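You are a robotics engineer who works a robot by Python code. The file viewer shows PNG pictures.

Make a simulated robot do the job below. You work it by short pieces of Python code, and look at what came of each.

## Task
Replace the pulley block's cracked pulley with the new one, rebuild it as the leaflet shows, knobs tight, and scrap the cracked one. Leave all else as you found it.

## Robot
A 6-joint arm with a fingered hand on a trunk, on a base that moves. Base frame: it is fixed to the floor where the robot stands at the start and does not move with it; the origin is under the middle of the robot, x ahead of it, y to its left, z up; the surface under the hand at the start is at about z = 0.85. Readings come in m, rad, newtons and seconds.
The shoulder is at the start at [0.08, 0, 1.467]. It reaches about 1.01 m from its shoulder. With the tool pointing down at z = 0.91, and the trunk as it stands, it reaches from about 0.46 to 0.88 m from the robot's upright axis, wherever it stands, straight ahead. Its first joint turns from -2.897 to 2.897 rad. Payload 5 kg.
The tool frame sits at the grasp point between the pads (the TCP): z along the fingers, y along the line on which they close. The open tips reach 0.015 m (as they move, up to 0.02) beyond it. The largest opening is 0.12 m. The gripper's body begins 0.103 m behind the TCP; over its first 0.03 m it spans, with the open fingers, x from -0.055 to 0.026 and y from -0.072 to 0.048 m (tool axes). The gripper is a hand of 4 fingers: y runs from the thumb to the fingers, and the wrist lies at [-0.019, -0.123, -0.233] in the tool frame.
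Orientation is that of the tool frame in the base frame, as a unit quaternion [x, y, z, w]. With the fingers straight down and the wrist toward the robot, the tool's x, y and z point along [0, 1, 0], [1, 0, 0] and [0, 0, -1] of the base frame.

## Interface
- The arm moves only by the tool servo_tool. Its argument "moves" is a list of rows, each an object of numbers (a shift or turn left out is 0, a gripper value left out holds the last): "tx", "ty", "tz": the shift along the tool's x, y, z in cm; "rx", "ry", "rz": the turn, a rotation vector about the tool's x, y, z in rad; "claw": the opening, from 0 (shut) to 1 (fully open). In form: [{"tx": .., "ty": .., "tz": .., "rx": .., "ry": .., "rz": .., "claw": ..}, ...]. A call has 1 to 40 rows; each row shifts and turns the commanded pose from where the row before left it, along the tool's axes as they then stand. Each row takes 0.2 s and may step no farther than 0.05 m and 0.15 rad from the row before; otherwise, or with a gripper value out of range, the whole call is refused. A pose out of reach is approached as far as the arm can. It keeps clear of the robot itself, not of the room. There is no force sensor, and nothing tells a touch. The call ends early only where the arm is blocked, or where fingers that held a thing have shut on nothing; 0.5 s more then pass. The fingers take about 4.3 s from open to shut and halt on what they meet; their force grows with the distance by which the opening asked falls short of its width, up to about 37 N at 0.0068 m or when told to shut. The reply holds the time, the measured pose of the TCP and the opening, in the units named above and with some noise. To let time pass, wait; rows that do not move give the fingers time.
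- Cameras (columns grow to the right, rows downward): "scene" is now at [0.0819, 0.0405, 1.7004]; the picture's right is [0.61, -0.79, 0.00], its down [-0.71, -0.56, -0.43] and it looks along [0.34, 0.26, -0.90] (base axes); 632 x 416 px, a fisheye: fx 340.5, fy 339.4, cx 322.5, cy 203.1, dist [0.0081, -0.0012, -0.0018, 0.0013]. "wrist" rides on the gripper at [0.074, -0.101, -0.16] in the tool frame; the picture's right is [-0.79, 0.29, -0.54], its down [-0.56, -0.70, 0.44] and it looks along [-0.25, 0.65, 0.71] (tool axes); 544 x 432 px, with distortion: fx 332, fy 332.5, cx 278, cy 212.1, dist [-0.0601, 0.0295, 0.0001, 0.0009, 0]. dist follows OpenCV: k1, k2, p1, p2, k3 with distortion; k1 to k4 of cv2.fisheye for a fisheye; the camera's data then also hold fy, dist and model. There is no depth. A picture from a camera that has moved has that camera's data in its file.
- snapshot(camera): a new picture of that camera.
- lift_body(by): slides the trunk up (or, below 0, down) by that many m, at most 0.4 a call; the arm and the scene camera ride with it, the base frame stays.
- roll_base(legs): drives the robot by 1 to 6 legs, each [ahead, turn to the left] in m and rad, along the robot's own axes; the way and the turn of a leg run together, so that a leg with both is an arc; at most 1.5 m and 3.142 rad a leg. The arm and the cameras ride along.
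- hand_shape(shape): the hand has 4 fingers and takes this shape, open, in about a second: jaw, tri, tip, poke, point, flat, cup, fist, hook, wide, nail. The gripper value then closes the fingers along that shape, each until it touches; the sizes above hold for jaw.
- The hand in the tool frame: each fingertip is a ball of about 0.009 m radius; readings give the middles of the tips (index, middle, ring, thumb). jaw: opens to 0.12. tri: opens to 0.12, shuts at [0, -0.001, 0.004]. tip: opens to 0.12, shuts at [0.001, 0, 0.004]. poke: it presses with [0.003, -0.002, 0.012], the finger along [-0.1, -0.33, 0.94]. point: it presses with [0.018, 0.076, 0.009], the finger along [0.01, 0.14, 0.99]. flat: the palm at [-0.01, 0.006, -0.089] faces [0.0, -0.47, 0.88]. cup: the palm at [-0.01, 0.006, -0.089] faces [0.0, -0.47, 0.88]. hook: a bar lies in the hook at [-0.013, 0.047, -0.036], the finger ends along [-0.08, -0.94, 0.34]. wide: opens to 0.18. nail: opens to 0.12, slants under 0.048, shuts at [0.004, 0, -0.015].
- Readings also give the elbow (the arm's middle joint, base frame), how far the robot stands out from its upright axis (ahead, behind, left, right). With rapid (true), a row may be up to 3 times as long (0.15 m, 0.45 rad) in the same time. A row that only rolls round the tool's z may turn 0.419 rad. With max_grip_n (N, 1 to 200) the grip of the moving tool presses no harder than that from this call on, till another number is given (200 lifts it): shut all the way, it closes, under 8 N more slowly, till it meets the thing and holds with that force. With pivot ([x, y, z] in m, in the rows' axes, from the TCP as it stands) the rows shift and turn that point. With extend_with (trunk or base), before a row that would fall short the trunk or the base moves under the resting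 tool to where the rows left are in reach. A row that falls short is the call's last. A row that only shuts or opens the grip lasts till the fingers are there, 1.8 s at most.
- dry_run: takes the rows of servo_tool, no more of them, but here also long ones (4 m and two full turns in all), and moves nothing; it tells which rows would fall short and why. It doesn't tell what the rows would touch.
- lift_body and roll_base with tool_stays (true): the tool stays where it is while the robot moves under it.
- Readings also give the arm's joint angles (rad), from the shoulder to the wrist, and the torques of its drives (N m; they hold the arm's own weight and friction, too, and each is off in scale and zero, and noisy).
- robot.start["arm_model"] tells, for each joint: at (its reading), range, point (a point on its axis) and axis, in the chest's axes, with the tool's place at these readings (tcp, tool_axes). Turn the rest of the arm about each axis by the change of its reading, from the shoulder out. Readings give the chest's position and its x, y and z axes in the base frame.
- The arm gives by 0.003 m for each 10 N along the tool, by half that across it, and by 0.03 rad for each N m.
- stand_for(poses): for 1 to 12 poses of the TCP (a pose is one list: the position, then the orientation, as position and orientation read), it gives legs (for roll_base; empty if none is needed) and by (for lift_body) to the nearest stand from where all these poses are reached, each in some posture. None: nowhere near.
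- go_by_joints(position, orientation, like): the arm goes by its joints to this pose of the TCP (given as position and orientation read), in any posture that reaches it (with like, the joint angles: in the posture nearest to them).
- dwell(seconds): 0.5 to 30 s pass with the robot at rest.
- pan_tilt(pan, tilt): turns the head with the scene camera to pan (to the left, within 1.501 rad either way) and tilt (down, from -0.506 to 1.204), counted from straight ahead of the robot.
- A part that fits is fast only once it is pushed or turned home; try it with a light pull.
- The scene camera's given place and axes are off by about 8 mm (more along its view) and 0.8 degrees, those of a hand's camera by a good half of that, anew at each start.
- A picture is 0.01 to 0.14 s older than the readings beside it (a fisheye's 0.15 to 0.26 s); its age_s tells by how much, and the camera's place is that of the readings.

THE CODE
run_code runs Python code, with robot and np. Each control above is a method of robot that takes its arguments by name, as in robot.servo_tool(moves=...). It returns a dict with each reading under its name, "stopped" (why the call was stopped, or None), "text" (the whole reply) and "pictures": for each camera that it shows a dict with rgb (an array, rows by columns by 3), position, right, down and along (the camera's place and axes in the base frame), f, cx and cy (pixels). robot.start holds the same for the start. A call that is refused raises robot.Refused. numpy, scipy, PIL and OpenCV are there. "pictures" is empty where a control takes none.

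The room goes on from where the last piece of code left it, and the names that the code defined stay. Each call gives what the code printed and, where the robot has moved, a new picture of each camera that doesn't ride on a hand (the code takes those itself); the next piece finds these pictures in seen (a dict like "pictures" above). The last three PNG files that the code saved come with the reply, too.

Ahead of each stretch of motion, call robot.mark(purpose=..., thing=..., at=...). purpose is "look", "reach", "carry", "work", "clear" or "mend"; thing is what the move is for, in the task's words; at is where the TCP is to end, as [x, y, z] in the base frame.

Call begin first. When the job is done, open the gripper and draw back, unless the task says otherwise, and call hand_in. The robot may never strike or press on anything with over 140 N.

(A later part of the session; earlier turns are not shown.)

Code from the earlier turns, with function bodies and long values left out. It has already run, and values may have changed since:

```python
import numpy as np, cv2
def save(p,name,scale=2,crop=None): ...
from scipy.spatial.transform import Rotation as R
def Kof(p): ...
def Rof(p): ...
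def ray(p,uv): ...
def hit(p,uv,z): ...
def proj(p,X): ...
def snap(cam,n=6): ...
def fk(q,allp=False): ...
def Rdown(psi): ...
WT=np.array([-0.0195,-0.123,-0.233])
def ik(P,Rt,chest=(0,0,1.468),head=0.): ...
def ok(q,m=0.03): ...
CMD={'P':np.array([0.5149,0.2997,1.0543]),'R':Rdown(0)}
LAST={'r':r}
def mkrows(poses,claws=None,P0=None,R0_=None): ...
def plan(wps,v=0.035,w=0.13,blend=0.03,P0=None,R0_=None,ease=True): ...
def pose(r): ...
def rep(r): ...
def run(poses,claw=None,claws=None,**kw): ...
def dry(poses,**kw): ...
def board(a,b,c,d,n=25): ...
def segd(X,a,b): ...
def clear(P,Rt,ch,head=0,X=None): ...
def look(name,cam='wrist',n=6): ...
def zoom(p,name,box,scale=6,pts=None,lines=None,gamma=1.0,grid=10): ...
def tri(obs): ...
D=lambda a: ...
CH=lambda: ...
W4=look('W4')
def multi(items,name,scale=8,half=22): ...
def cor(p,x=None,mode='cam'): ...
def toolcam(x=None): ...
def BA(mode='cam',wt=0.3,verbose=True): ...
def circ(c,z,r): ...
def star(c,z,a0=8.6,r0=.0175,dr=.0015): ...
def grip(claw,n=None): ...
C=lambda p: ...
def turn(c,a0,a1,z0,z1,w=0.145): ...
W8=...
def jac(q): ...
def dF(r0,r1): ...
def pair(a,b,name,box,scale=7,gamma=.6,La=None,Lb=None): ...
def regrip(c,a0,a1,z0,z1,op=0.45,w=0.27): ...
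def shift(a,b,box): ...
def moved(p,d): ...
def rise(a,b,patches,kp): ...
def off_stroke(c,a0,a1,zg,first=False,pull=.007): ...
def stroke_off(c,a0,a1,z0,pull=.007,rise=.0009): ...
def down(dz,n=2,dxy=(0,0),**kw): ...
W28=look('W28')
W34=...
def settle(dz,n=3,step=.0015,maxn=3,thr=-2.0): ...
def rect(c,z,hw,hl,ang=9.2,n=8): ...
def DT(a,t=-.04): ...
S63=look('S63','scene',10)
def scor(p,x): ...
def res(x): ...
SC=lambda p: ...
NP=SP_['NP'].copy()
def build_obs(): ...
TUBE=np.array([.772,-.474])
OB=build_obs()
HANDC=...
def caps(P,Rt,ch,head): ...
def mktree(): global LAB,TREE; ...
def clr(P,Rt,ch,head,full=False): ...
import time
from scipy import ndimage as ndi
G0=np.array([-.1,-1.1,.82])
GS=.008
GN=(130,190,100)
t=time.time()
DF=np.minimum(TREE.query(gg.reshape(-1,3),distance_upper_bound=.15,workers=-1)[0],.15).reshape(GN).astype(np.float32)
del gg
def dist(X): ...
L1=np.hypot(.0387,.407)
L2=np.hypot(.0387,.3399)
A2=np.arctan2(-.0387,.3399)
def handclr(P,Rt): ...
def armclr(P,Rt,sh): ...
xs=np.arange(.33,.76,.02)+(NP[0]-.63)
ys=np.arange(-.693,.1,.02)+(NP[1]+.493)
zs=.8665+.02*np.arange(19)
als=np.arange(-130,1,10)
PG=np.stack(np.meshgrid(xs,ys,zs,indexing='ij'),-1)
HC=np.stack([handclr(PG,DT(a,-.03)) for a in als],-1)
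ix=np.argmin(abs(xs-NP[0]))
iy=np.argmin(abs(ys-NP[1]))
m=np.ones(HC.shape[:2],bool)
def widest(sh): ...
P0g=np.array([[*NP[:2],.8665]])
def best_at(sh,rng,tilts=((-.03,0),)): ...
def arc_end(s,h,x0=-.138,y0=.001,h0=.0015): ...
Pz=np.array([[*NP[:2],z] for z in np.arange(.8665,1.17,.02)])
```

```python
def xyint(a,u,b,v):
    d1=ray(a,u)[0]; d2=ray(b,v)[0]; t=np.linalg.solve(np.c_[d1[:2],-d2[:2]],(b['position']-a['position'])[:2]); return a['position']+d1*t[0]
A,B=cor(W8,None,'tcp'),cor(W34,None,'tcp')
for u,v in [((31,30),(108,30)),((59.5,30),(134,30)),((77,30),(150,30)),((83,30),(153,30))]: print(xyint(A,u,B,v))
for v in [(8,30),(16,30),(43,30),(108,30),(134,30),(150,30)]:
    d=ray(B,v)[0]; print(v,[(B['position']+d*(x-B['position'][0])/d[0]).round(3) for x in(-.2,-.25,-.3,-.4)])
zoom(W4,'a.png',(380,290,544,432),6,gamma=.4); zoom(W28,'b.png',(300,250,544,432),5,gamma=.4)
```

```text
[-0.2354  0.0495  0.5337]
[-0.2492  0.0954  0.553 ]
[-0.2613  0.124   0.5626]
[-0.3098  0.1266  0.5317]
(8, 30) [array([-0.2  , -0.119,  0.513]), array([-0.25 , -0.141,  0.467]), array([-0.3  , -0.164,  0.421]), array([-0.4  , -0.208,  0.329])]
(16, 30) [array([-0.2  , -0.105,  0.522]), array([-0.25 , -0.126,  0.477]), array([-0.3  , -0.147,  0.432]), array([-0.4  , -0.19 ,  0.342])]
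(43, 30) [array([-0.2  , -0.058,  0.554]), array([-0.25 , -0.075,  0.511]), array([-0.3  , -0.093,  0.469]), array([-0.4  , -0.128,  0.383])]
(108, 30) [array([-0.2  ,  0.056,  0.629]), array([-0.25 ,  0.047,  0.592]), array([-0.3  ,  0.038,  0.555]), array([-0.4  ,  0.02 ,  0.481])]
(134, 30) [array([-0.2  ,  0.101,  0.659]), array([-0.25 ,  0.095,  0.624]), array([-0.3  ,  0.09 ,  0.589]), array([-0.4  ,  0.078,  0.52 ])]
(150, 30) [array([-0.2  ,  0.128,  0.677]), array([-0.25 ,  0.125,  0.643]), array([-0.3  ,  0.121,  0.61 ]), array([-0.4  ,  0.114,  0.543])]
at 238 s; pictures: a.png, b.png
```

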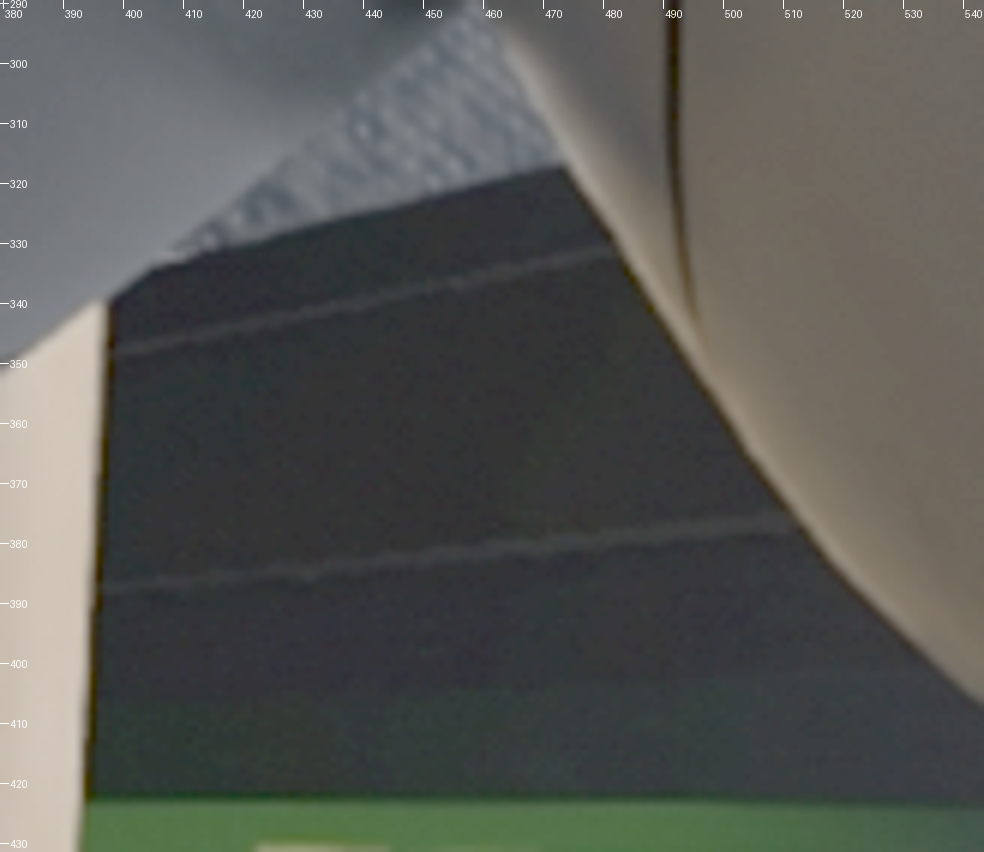

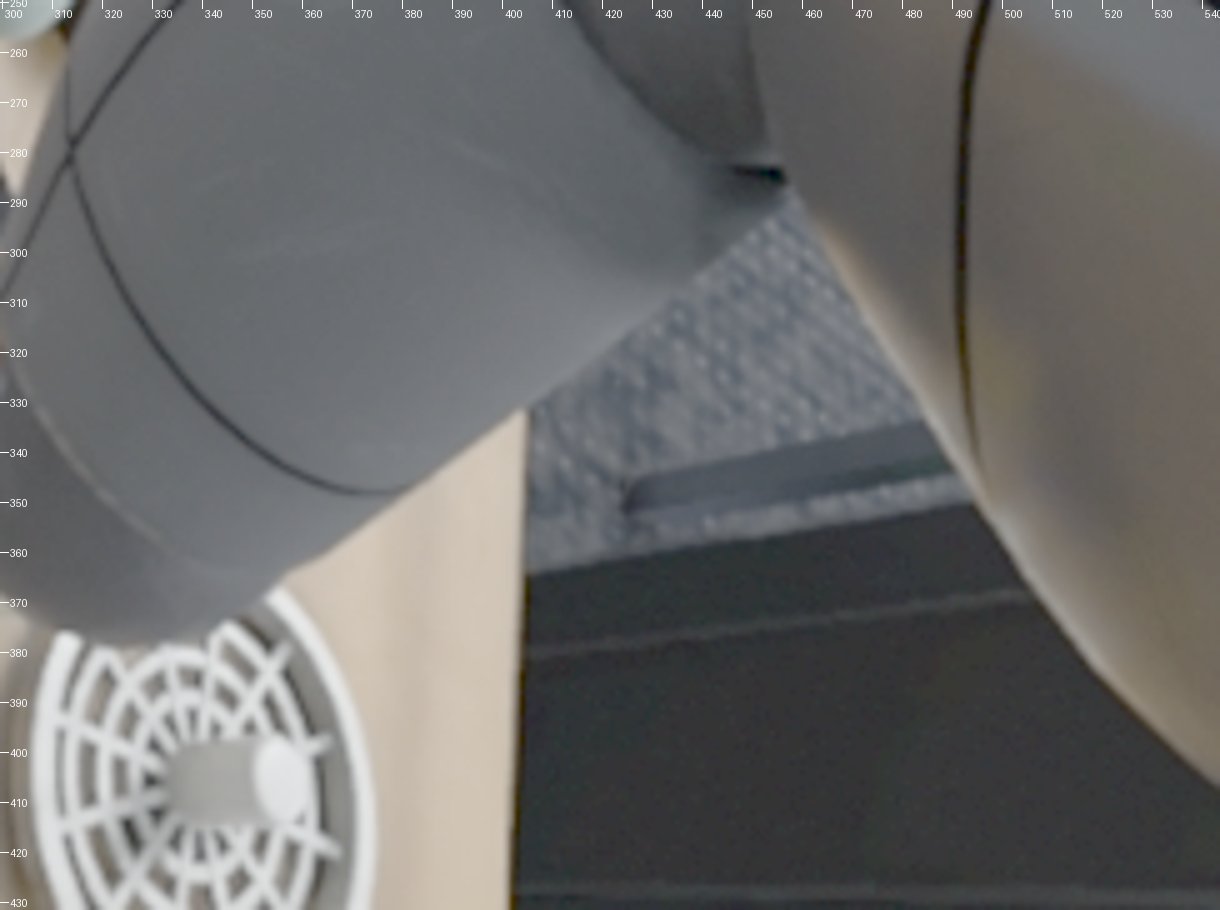

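```python
def SH():
    r=LAST['r']; return np.array(r['chest position'])+.08*np.array(r['chest axes'][0])
def check(ps,sh=None):
    sh=SH() if sh is None else sh
    h=[float(handclr(P[None],Rt)[0]) for P,Rt in ps]; a=[float(armclr(P[None],Rt,sh)[0]) for P,Rt in ps]
    print('hand',np.round(h,3),'\narm',np.round(a,3))
CMD['P']=CMD['P']+[-.0014,-.0003,-.0004]; CMD['R']=R.from_rotvec([.003,-.002,.002]).as_matrix()@CMD['R']
ps=plan([((0.51,0.05,1.12),DT(-18,-.03)),((0.55,-0.17,1.17),DT(-35,-.03)),((0.585,-0.39,1.17),DT(-50,-.03))],v=.04,blend=.06)
check(ps); d=dry(ps)
for f in np.linspace(0,1,8):
    xy,hh=arc_end(.35*f,.41*f); sh=np.array([*(xy+.08*np.array([np.cos(hh),np.sin(hh)])),1.551]); print(sh,armclr(ps[-1][0][None],ps[-1][1],sh),ik(*ps[-1],(*xy,1.551),hh))
ps2=plan([((0.625,-0.48,1.15),DT(-90,-.03)),((*NP[:2],1.05),DT(-97,-.03)),((*NP[:2],.8665),DT(-97,-.03))],P0=ps[-1][0],R0_=ps[-1][1]); check(ps2,sh)
print([round(ik(P,Rt,(*xy,1.551),hh)[5],2) for P,Rt in ps2],ik(*ps2[-1],(*xy,1.551),hh))
```

```text
hand [0.067 0.05  0.044 0.054 0.072 0.085 0.092 0.097 0.101 0.093 0.077 0.072
 0.076 0.079 0.082 0.086 0.089 0.091] 
arm [0.08 0.08 0.08 0.08 0.08 0.08 0.08 0.08 0.08 0.08 0.08 0.08 0.08 0.08
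 0.08 0.08 0.08 0.08]
every row is in reach
fingertips at the last pose, as now bent (base frame): [[0.618, -0.413, 1.168], [0.601, -0.427, 1.167], [0.551, -0.402, 1.237], [0.555, -0.356, 1.167]]
[-0.058   0.0011  1.551 ] [0.08] [ 0.5108  0.7435  0.      1.3042 -0.2272 -1.4088  0.3258]
[-0.0082  0.0073  1.551 ] [0.08] [ 0.6203  0.6473  0.      1.4892 -0.1941 -1.4865  0.2636]
[0.0412 0.0165 1.551 ] [0.08] [ 0.7409  0.5678  0.      1.6382 -0.1556 -1.546   0.201 ]
[0.09   0.0285 1.551 ] [0.08] [ 0.8734  0.5025  0.      1.7574 -0.11   -1.5917  0.1361]
[0.1379 0.0433 1.551 ] [0.08] [ 1.0179  0.4509  0.      1.8494 -0.0567 -1.6265  0.0677]
[0.1849 0.0609 1.551 ] [0.08] [ 1.1731  0.4136  0.      1.9143  0.0038 -1.6522 -0.0043]
[0.2309 0.0813 1.551 ] [0.0719] [ 1.3366  0.3918  0.      1.9518  0.0697 -1.6707 -0.0797]
[0.2755 0.1043 1.551 ] [0.0662] [ 1.5042  0.3862  0.      1.9613  0.1378 -1.6827 -0.1571]
hand [0.095 0.102 0.102 0.102 0.101 0.082 0.074 0.069 0.064 0.063 0.062 0.052
 0.049 0.044 0.036] 
arm [0.065 0.062 0.061 0.062 0.063 0.066 0.064 0.06  0.053 0.045 0.037 0.032
 0.027 0.028 0.033]
[np.float64(-1.66), np.float64(-1.63), np.float64(-1.6), np.float64(-1.58), np.float64(-1.57), np.float64(-1.56), np.float64(-1.49), np.float64(-1.42), np.float64(-1.35), np.float64(-1.27), np.float64(-1.19), np.float64(-1.09), np.float64(-0.99), np.float64(-0.87), np.float64(-0.8)] [ 1.3359  0.6567  0.      0.5521 -0.6512 -0.7998  1.1346]
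at 238 s; pictures: scene
```

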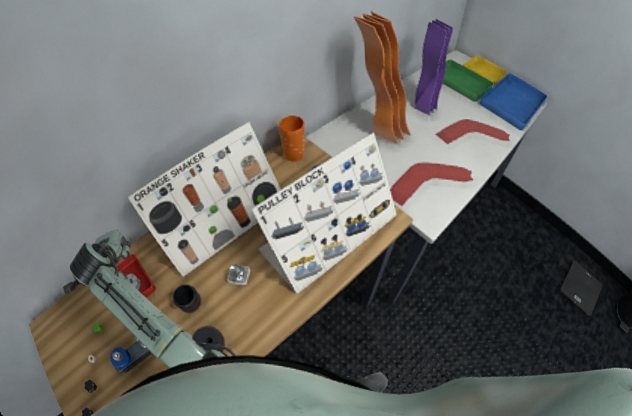

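```python
robot.mark(purpose='reach',thing='new pulley',at=[NP[0],NP[1],0.867])
ps=plan([((0.495,0.06,1.12),DT(-18,-.03)),((0.55,-0.17,1.17),DT(-35,-.03)),((0.585,-0.39,1.17),DT(-50,-.03))],v=.04,blend=.06)
r=run(ps,claw=.68); print(r['stands out'])
W64=look('W64'); S64=look('S64','scene'); save(W64,'w.png',2.5); save(S64,'s.png',2)
```

```text
t 241.7 stop None P [ 0.5819 -0.3885  1.1703] err mm [-3.1  1.5  0.3] rot [ 0.0025  0.0054 -0.004 ] open 0.0785 chest 1.5509
   q [0.504, 0.742, 0.0, 1.314, -0.23, -1.424, 0.33] tau [0.47, 27.88, -0.88, 9.43, -0.4, 1.5, -0.19]
[0.786, 0.296, 0.338, 0.466]
at 242 s; pictures: scene, w.png, s.png
```

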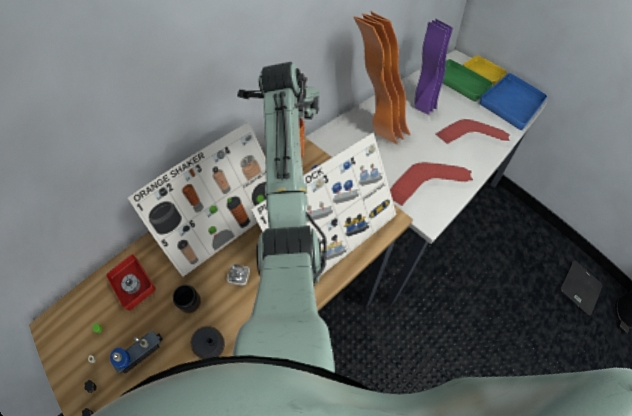

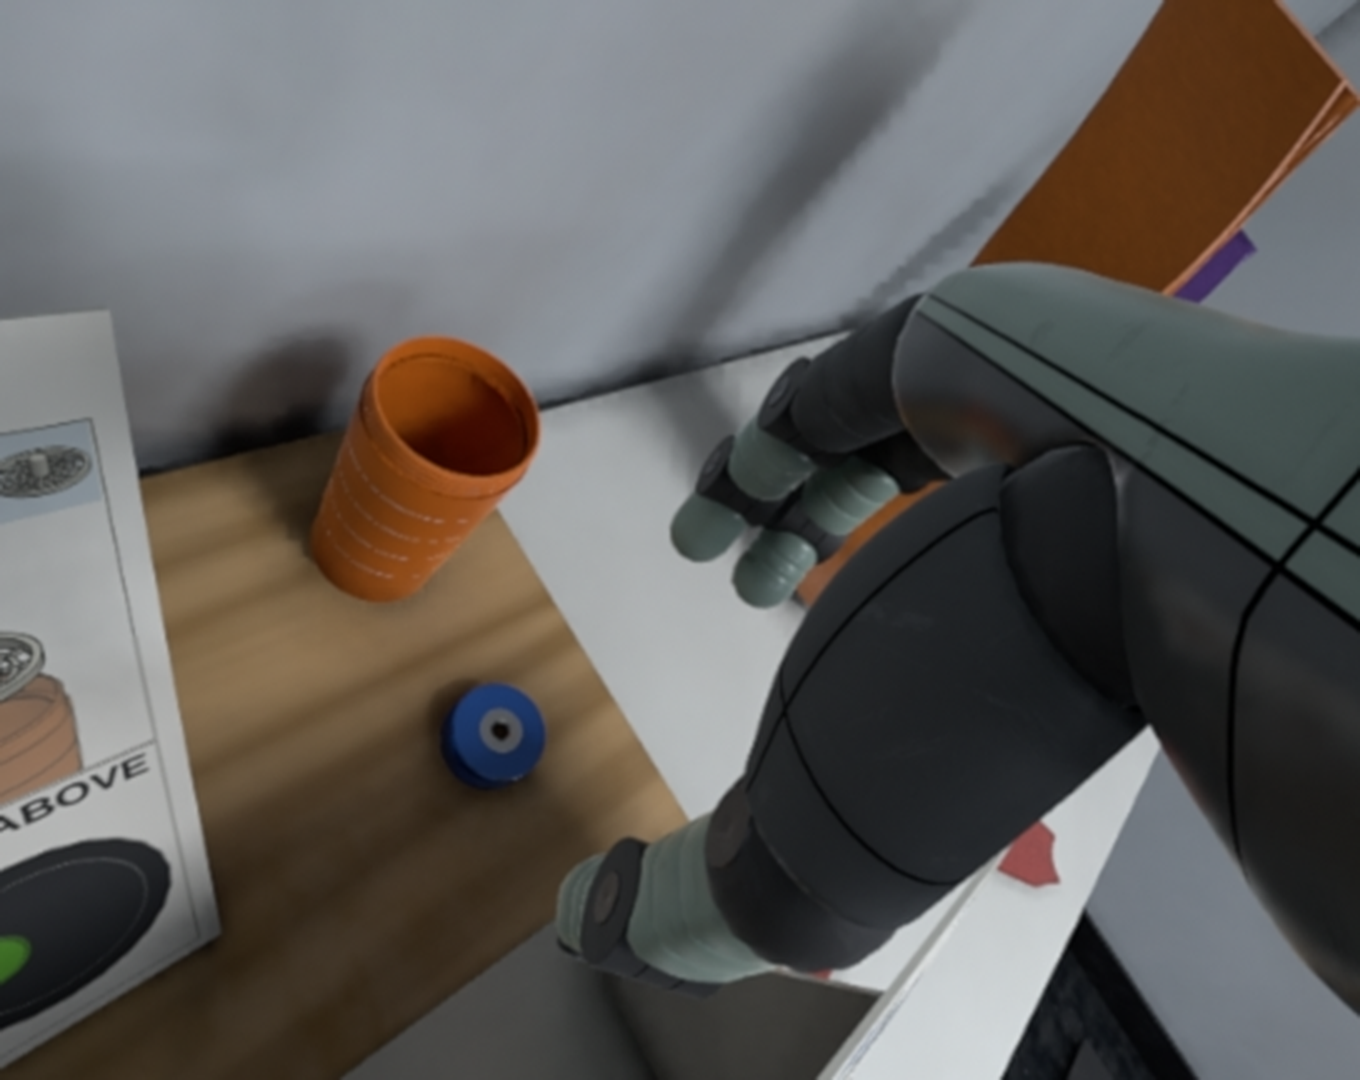

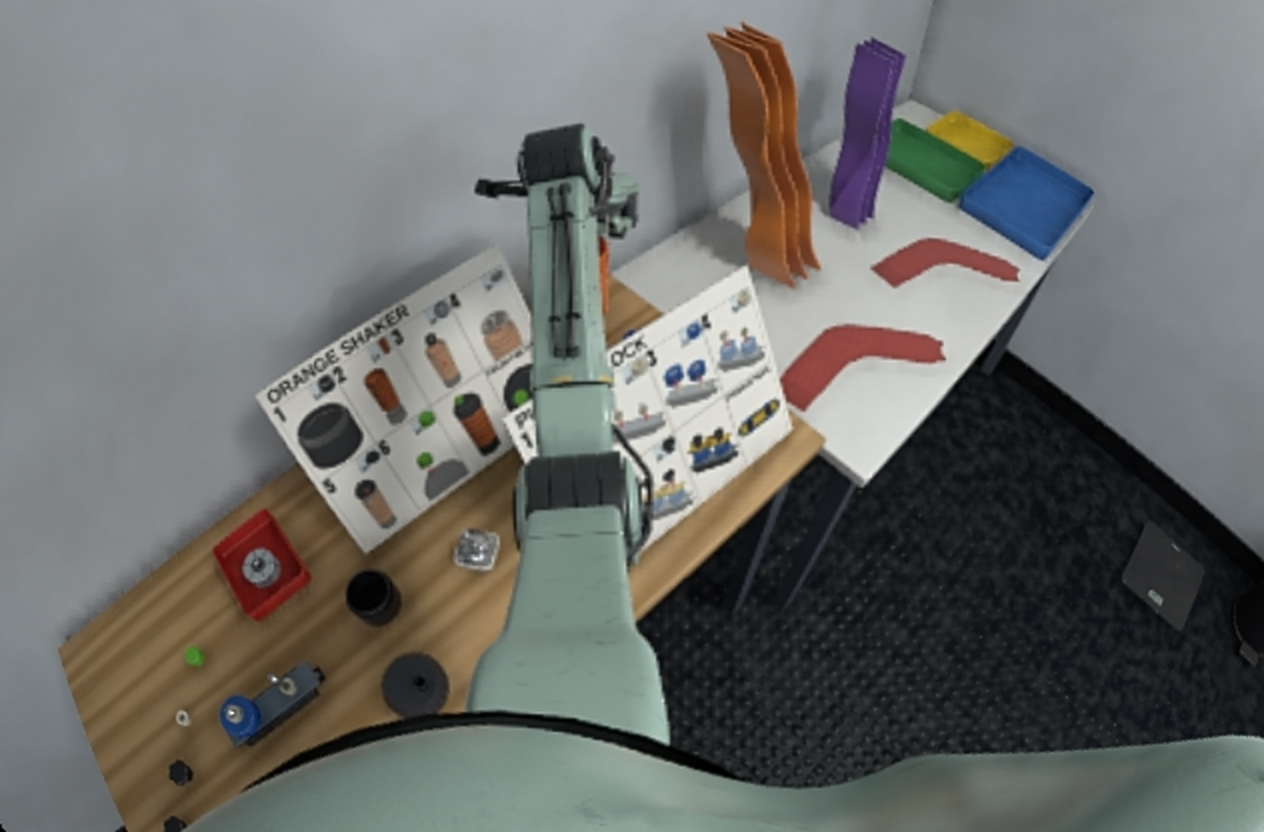

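```python
A=cor(W64,None,'tcp')
print('NP',hit(A,(200,292),.8735),'tube top',tri([(A,(181.5,163)),(SC(S63),(291.6,123))]),'STR',tri([(A,(43.5,123.5)),(SC(S63),(249,121.8))]),'SBR',hit(A,(87.5,373.5),.852),'foot',hit(A,[(136,431),(222,369)],.852))
r=robot.roll_base(legs=[[0.35,0.41]],tool_stays=True); print(r['text']); rep(r)
r=robot.pan_tilt(pan=-1.3,tilt=1.05); rep(r); print(r['chest position'],r['chest axes'],SH())
W65=look('W65'); S65=look('S65','scene'); save(W65,'w.png',2); save(S65,'s.png',2.5)
```

```text
NP [ 0.6297 -0.4903  0.8735] tube top (array([ 0.772 , -0.4715,  1.0022]), [array([ 2.6, -1.5]), array([-0.6,  0.9])]) STR (array([ 0.7364, -0.3088,  1.1176]), [array([2.1, 0.8]), array([-0.4, -0. ])]) SBR [ 0.5899 -0.3297  0.852 ] foot [[ 0.5068 -0.3585  0.852 ]
 [ 0.5183 -0.4869  0.852 ]]
clock: 249.2
position: [0.5786, -0.3875, 1.1713]
orientation: [0.939, 0.345, 0.004, 0.016]
opening: 0.0785
shape: tri
fingertips: [[0.0116, 0.0494, 0.0036], [-0.0111, 0.0492, 0.0043], [-0.0333, -0.0078, -0.0666], [-0.0002, -0.0498, 0.0025]]
joint angles: [1.497, 0.377, 0.0, 1.981, 0.133, -1.688, -0.157]
joint torques: [0.41, 19.73, -1.05, 7.72, 0.35, 1.48, -0.21]
elbow: [0.3544, -0.0639, 1.1848]
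trunk travel left (down, up): [-0.83, 0.01]
robot x, y, heading: [0.1939, 0.0684, 0.411]
stands out: [0.296, 0.296, 0.338, 0.659]
chest position: [0.1955, 0.0699, 1.5514]
chest axes: [[0.9162, 0.4006, -0.0001], [-0.4006, 0.9162, 0.0002], [0.0002, -0.0001, 1.0]]
head pan, tilt: [-0.6, 0.951]
t 249.2 stop None P [ 0.5786 -0.3875  1.1713] err mm [-6.4  2.5  1.3] rot [-0.0044  0.0009  0.006 ] open 0.0785 chest 1.5514
   q [1.497, 0.377, 0.0, 1.981, 0.133, -1.688, -0.157] tau [0.41, 19.73, -1.05, 7.72, 0.35, 1.48, -0.21]
t 250.7 stop None P [ 0.5781 -0.3878  1.1713] err mm [-6.9  2.2  1.3] rot [-0.0051  0.0028  0.0041] open 0.0785 chest 1.5514
   q [1.496, 0.377, 0.0, 1.981, 0.133, -1.688, -0.157] tau [0.26, 19.17, -0.44, 8.03, 0.35, 1.51, -0.16]
[0.1953, 0.0698, 1.5514] [[0.9165, 0.4001, 0.0], [-0.4001, 0.9165, 0.0002], [0.0001, -0.0002, 1.0]] [0.2686 0.1018 1.5514]
at 251 s; pictures: scene, w.png, s.png
```

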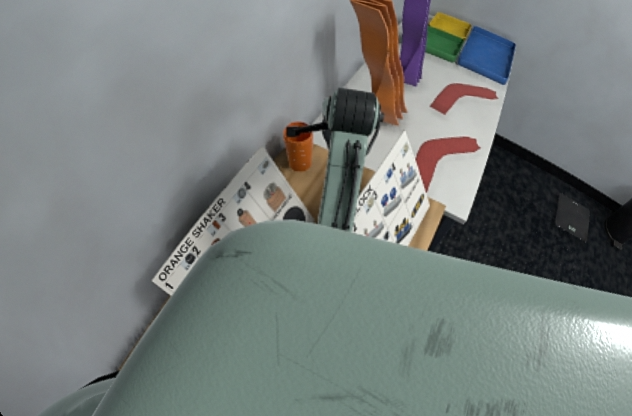

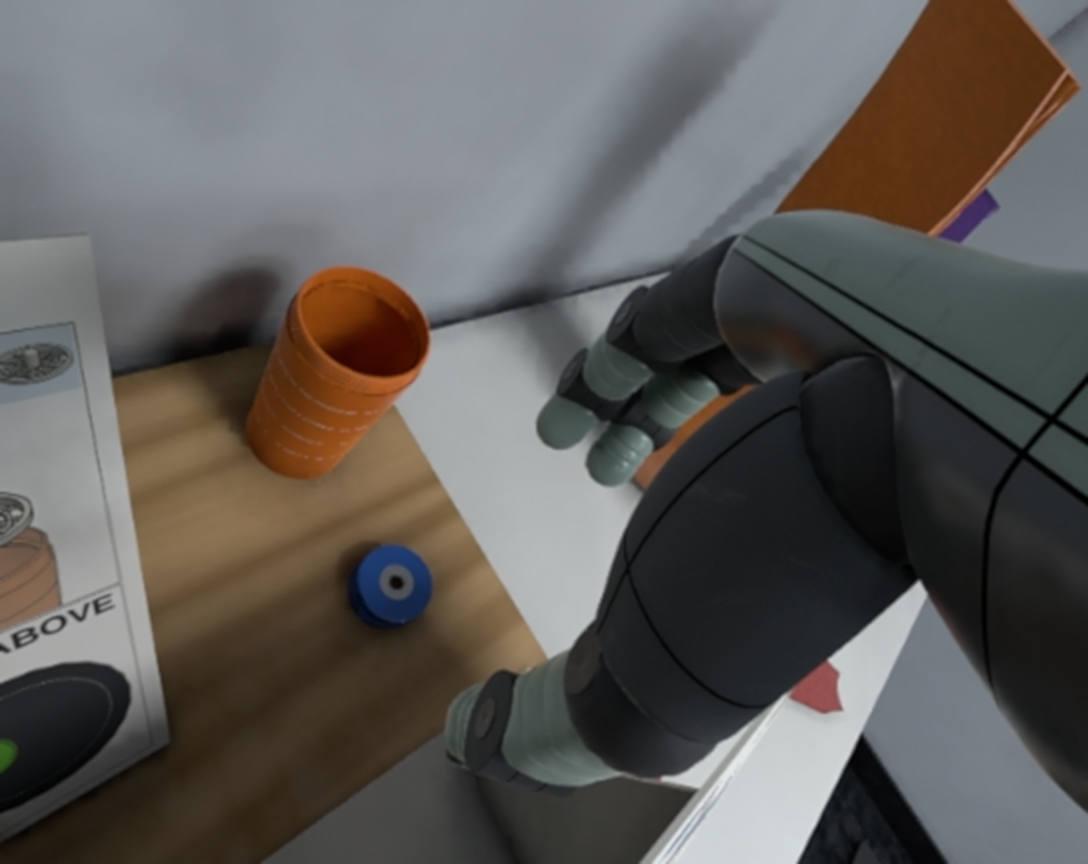

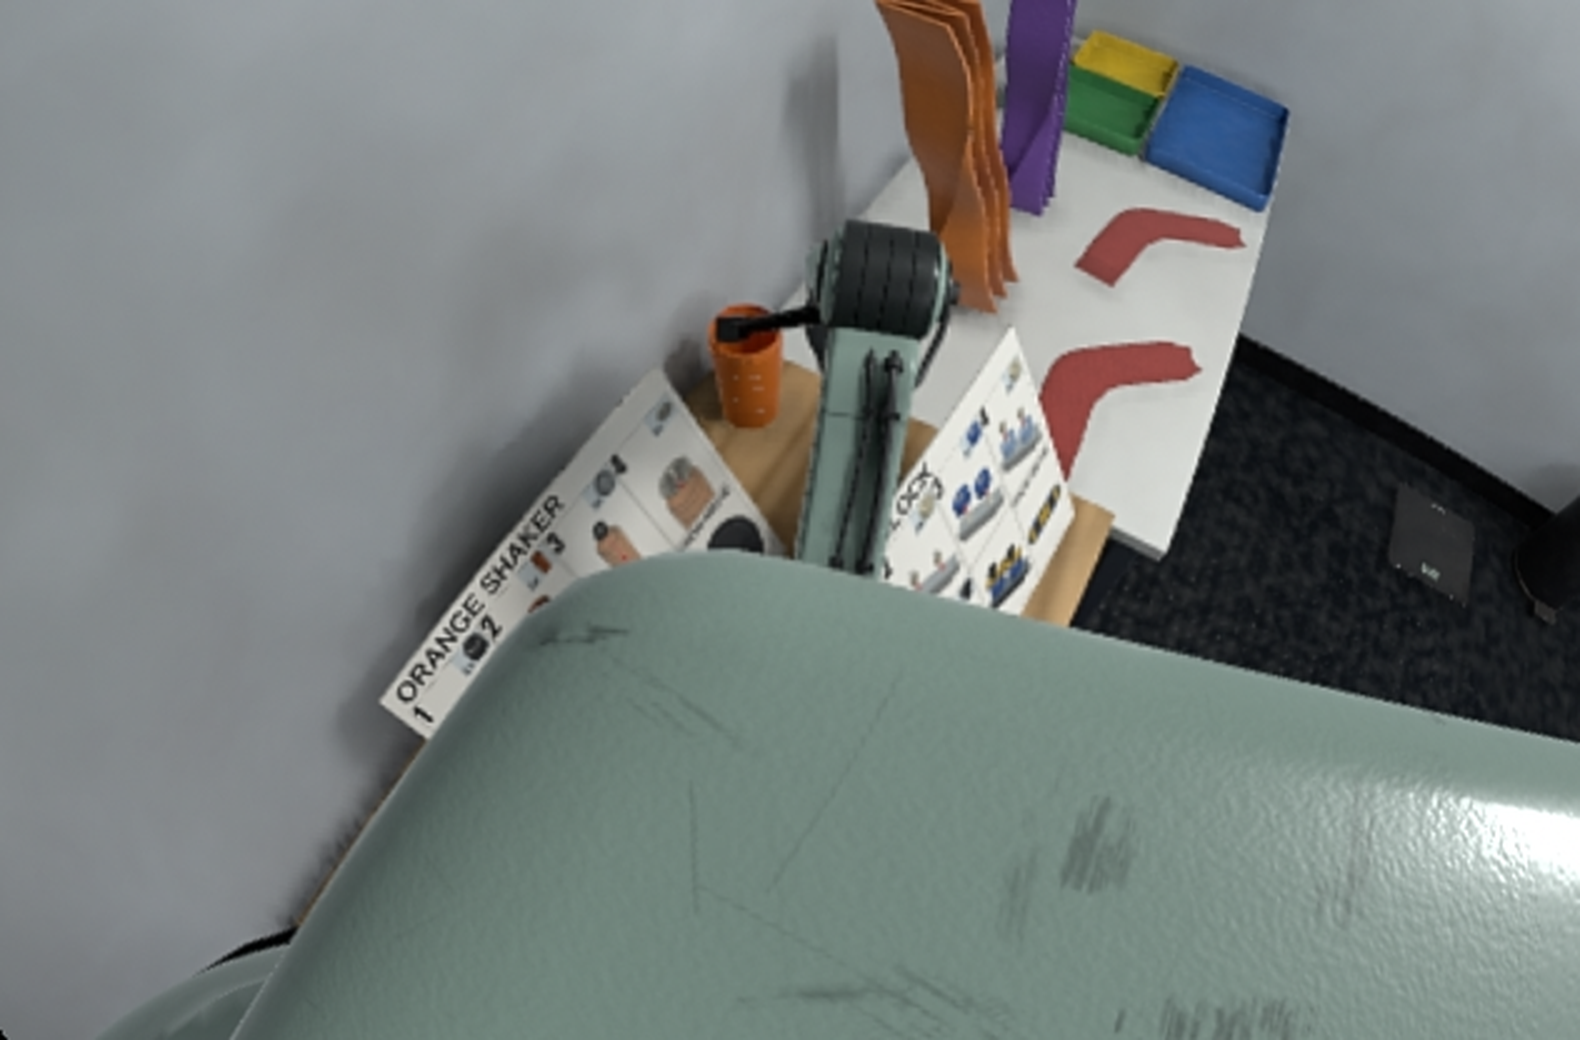

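```python
CMD['P'],CMD['R']=pose(r); CMD['R']=R.from_rotvec([-.0035,.0015,.004]).as_matrix()@DT(-50,-.03)
NP=hit(cor(W65,None,'tcp'),(197.7,291),.8735); print(NP)
for a in (-95,-97,-100):
    ps2=plan([((0.625,-0.48,1.15),DT(-90,-.03)),((*NP[:2],1.05),DT(a,-.03)),((*NP[:2],.8665),DT(a,-.03))]); check(ps2); d=dry(ps2)
ps=plan([((0.625,-0.48,1.15),DT(-90,-.03)),((*NP[:2],1.05),DT(-98,-.03)),((*NP[:2],1.0),DT(-98,-.03))],v=[.035,.03,.02])
r=run(ps); W66=look('W66'); S66=look('S66','scene')
zoom(cor(W66,None,'tcp'),'w.png',(0,0,544,432),2,grid=50,lines=[circ(NP,.8735,.0285),circ(TUBE,1.003,.041)]); zoom(S66,'s.png',(220,90,460,260),6)
```

```text
[ 0.6304 -0.4897  0.8735]
hand [0.09  0.1   0.102 0.102 0.102 0.083 0.075 0.071 0.067 0.066 0.059 0.047
 0.042 0.041 0.042] 
arm [0.067 0.063 0.062 0.063 0.064 0.067 0.065 0.059 0.051 0.042 0.035 0.027
 0.022 0.022 0.026]
every row is in reach
fingertips at the last pose, as now bent (base frame): [[0.637, -0.54, 0.864], [0.615, -0.538, 0.863], [0.599, -0.477, 0.932], [0.635, -0.44, 0.862]]
hand [0.09  0.1   0.102 0.102 0.102 0.083 0.074 0.069 0.063 0.062 0.061 0.049
 0.046 0.045 0.038] 
arm [0.067 0.063 0.062 0.063 0.064 0.067 0.065 0.06  0.053 0.044 0.037 0.03
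 0.026 0.027 0.032]
every row is in reach
fingertips at the last pose, as now bent (base frame): [[0.636, -0.54, 0.864], [0.614, -0.537, 0.863], [0.599, -0.476, 0.932], [0.637, -0.441, 0.862]]
hand [0.09  0.1   0.102 0.102 0.102 0.083 0.072 0.065 0.058 0.058 0.057 0.054
 0.051 0.041 0.032] 
arm [0.067 0.063 0.062 0.063 0.064 0.067 0.065 0.062 0.056 0.048 0.04  0.035
 0.031 0.034 0.04 ]
every row is in reach
fingertips at the last pose, as now bent (base frame): [[0.633, -0.54, 0.864], [0.611, -0.536, 0.863], [0.6, -0.474, 0.932], [0.639, -0.441, 0.862]]
t 253.7 stop None P [ 0.6303 -0.491   0.9989] err mm [-0.0748 -1.3462 -1.1   ] rot [-0.0018  0.004  -0.0006] open 0.0785 chest 1.5514
   q [1.318, 0.545, 0.0, 1.157, -0.501, -1.239, 0.859] tau [0.35, 25.13, -0.59, 9.27, -0.82, 1.16, -0.2]
at 254 s; pictures: scene, w.png, s.png
```

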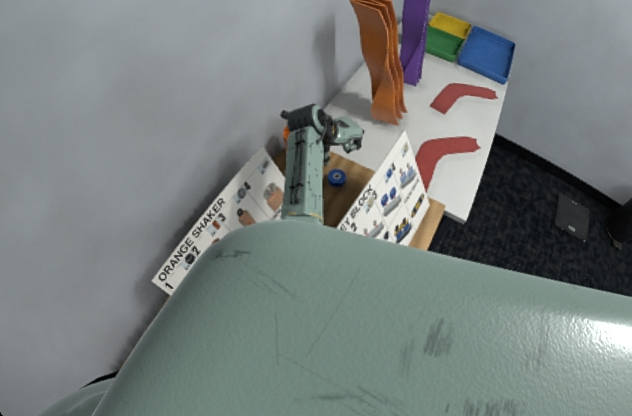

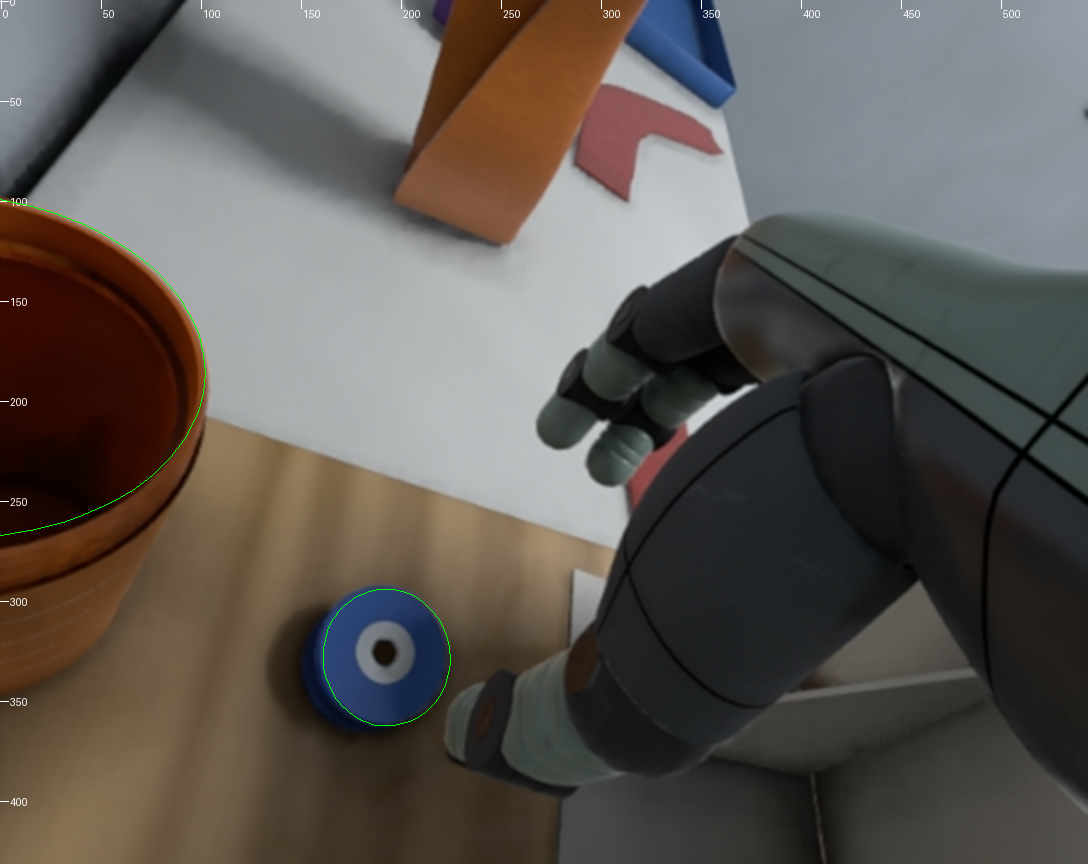

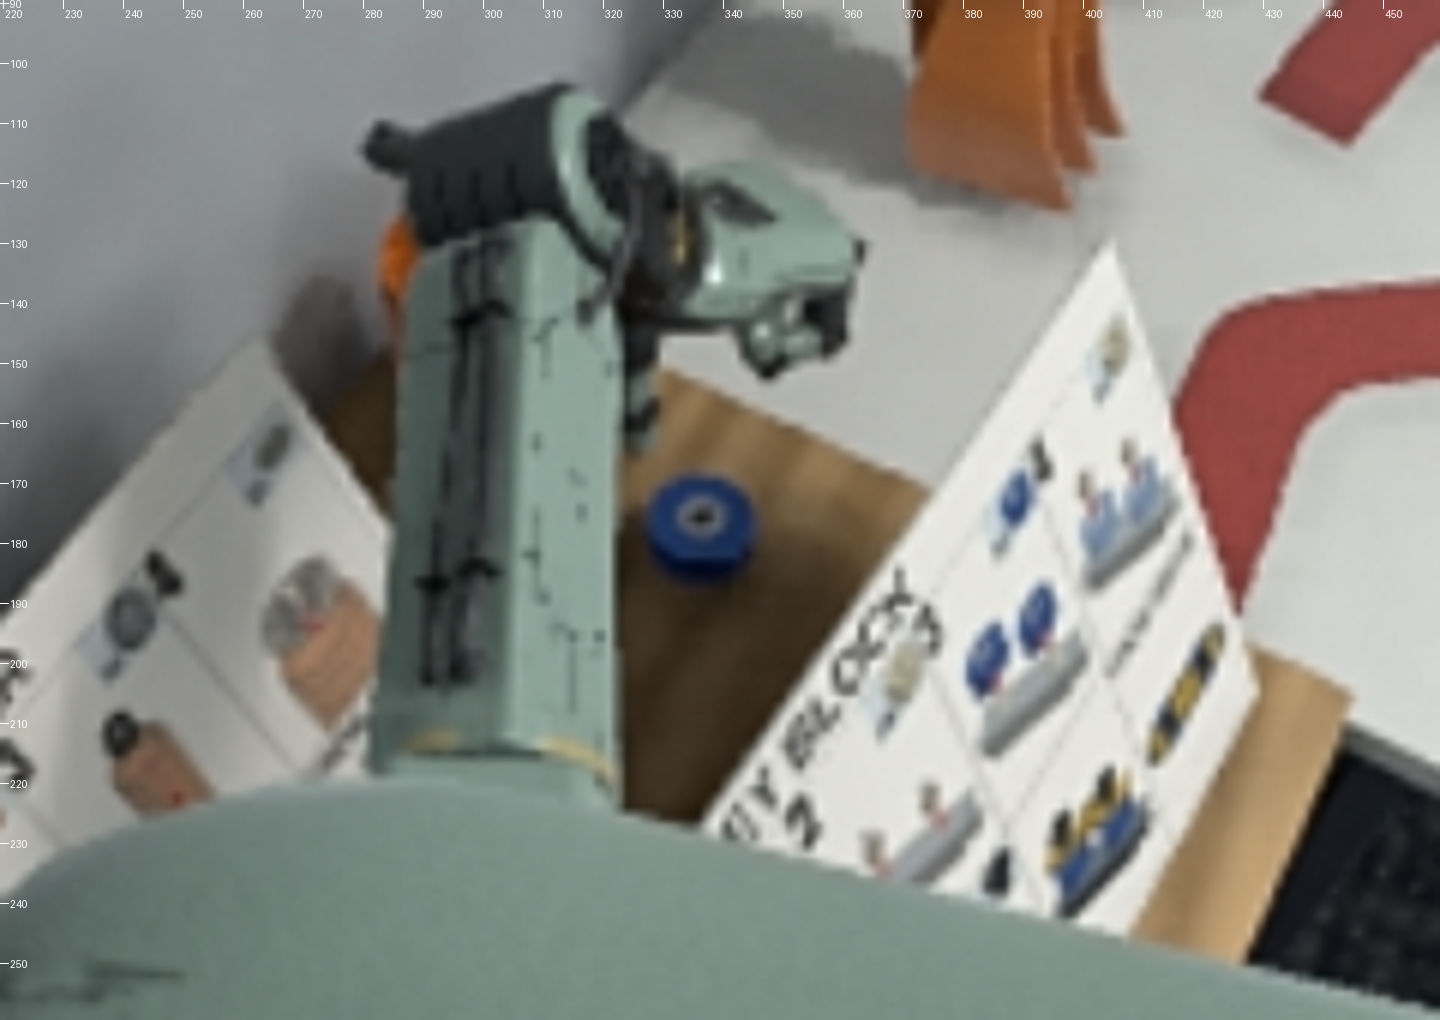

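```python
NP=hit(cor(W66,None,'tcp'),(192,325.5),.8735); print(NP)
r=run(plan([((*NP[:2],.905),DT(-98,-.035))],v=.015)); W67=look('W67'); S67=look('S67','scene')
print('leaflet shift',shift(S66,S67,(385,150,425,225)),'shaker',shift(S66,S67,(215,150,265,215)))
zoom(cor(W67,None,'tcp'),'w.png',(170,210,330,360),6,lines=[circ(NP,.8735,.0285),circ(NP,.8735,.0062),circ(NP,.851,.0285)],gamma=.7); zoom(S67,'s.png',(220,90,460,260),5)
```

```text
[ 0.6328 -0.4899  0.8735]
t 255.7 stop None P [ 0.6325 -0.4913  0.9047] err mm [-0.2542 -1.362  -0.3   ] rot [ 0.0007 -0.0025 -0.0005] open 0.0785 chest 1.5514
   q [1.314, 0.588, 0.0, 0.796, -0.586, -0.96, 1.049] tau [0.02, 24.08, -0.46, 9.08, -0.85, 0.83, -0.23]
leaflet shift [0.02 0.03] shaker [-0.    0.16]
at 256 s; pictures: scene, w.png, s.png
```

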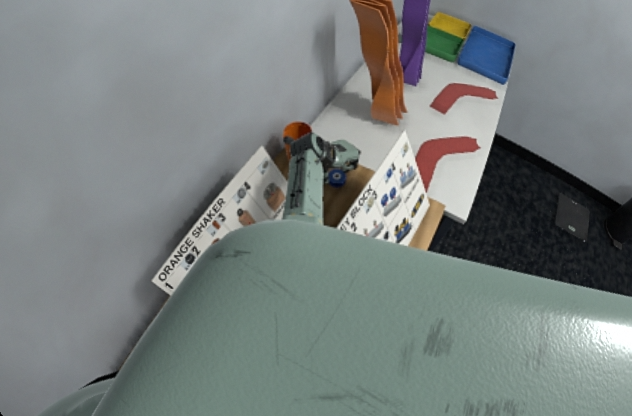

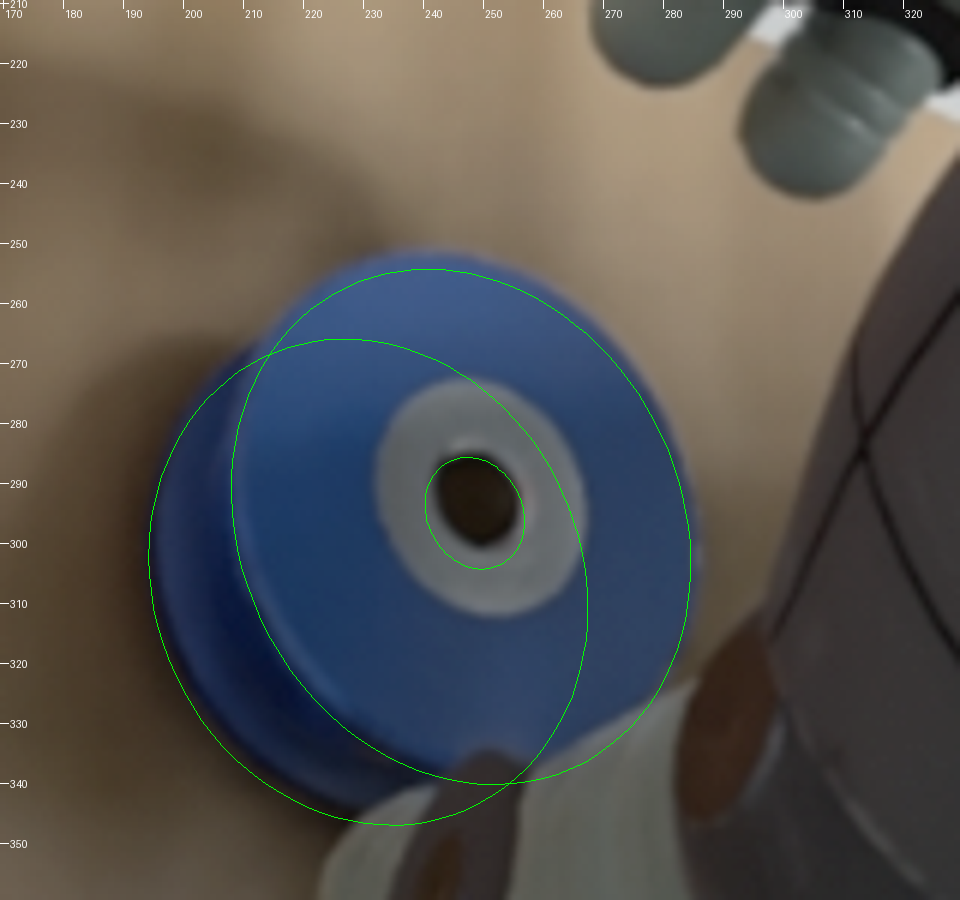

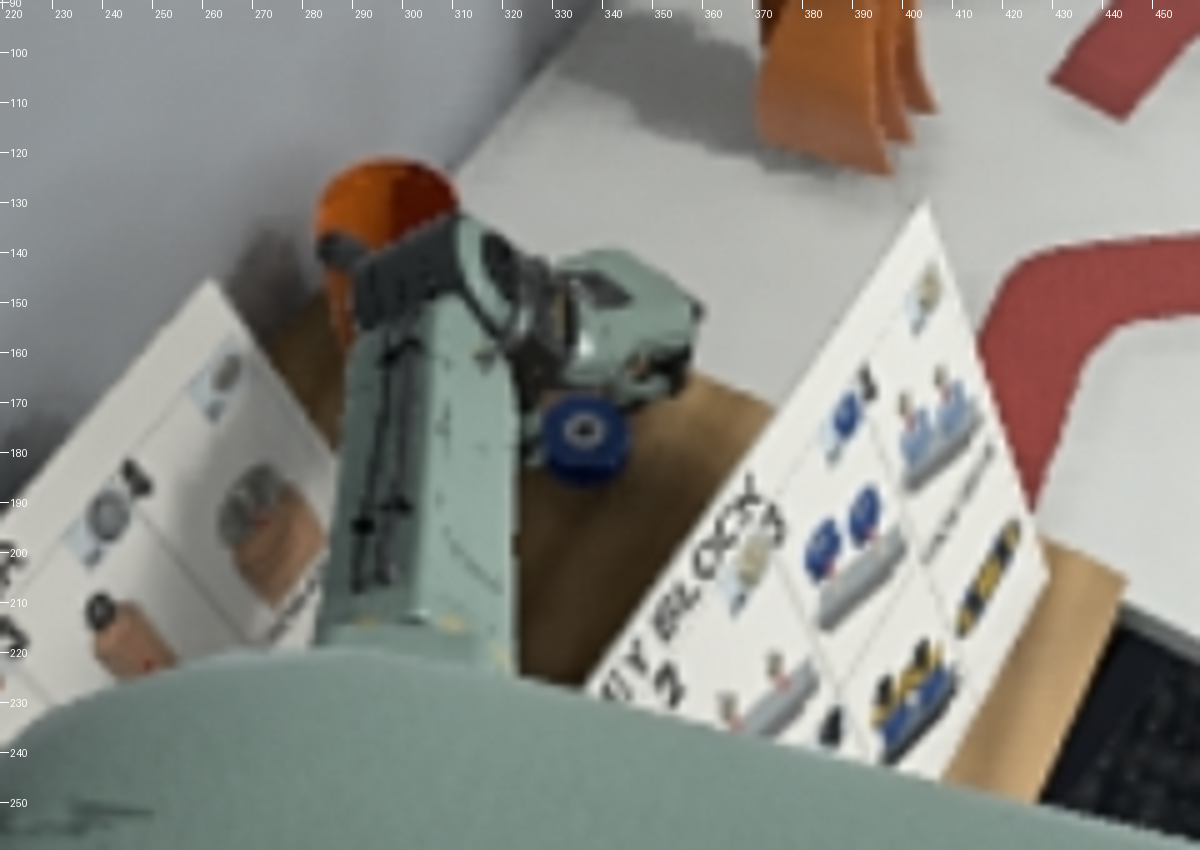

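```python
print(tri([(cor(W66,None,'tcp'),(192,325.5)),(cor(W67,None,'tcp'),(249.5,292.3))]))
NP=hit(cor(W67,None,'tcp'),(249.5,292.3),.8745); print(NP)
CMD['P']=CMD['P']+0.8*(np.array(r['position'])-CMD['P'])
Rt=DT(-98,-.035); tgt=np.array([*NP[:2],0])+Rt@[0,.0015,0]; tgt[2]=.8672
r=run(plan([(tgt,Rt)],v=.01)); rfree=r; W68=look('W68'); S68=look('S68','scene')
print('leaflet shift',shift(S66,S68,(385,150,425,225)),'tube',shift(S67,S68,(280,116,312,131)))
L=[circ(NP,.8745,.0285),circ(NP,.8745,.0062),circ(NP,.851,.0285)]
r=grip(0,14); print(dF(rfree,r)); W69=look('W69')
pair(W68,W69,'a.png',(200,210,330,350),6,gamma=.7,La=L,Lb=L)
```

```text
(array([ 0.6351, -0.4882,  0.8799]), [array([-0.3, -0.6]), array([0.5, 0.8])])
[ 0.6331 -0.4914  0.8745]
t 257.1 stop None P [ 0.6334 -0.4924  0.8669] err mm [ 0.5079  0.4541 -0.3   ] rot [ 0.0007 -0.0025 -0.0005] open 0.0785 chest 1.5514
   q [1.314, 0.684, 0.0, 0.501, -0.686, -0.799, 1.203] tau [0.54, 25.18, -1.04, 8.35, -0.77, 0.59, -0.24]
leaflet shift [-0.05  0.01] tube [-0.09  0.02]
t 259.4 stop None P [ 0.6331 -0.4922  0.8667] err mm [ 0.2079  0.6541 -0.5   ] rot [ 0.0007 -0.0025 -0.0005] open 0.042 chest 1.5514
   q [1.314, 0.682, 0.0, 0.501, -0.686, -0.799, 1.201] tau [0.43, 26.4, -1.12, 7.62, -0.73, 0.71, -0.19]
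   tips [[0.0115, 0.0288, 0.0051], [-0.0108, 0.0304, 0.0054], [-0.033, -0.008, -0.0731], [0.0009, -0.0327, 0.0027]]
[ 0.3  -0.52 -0.07 -0.04]
at 259 s; pictures: scene, a.png
```

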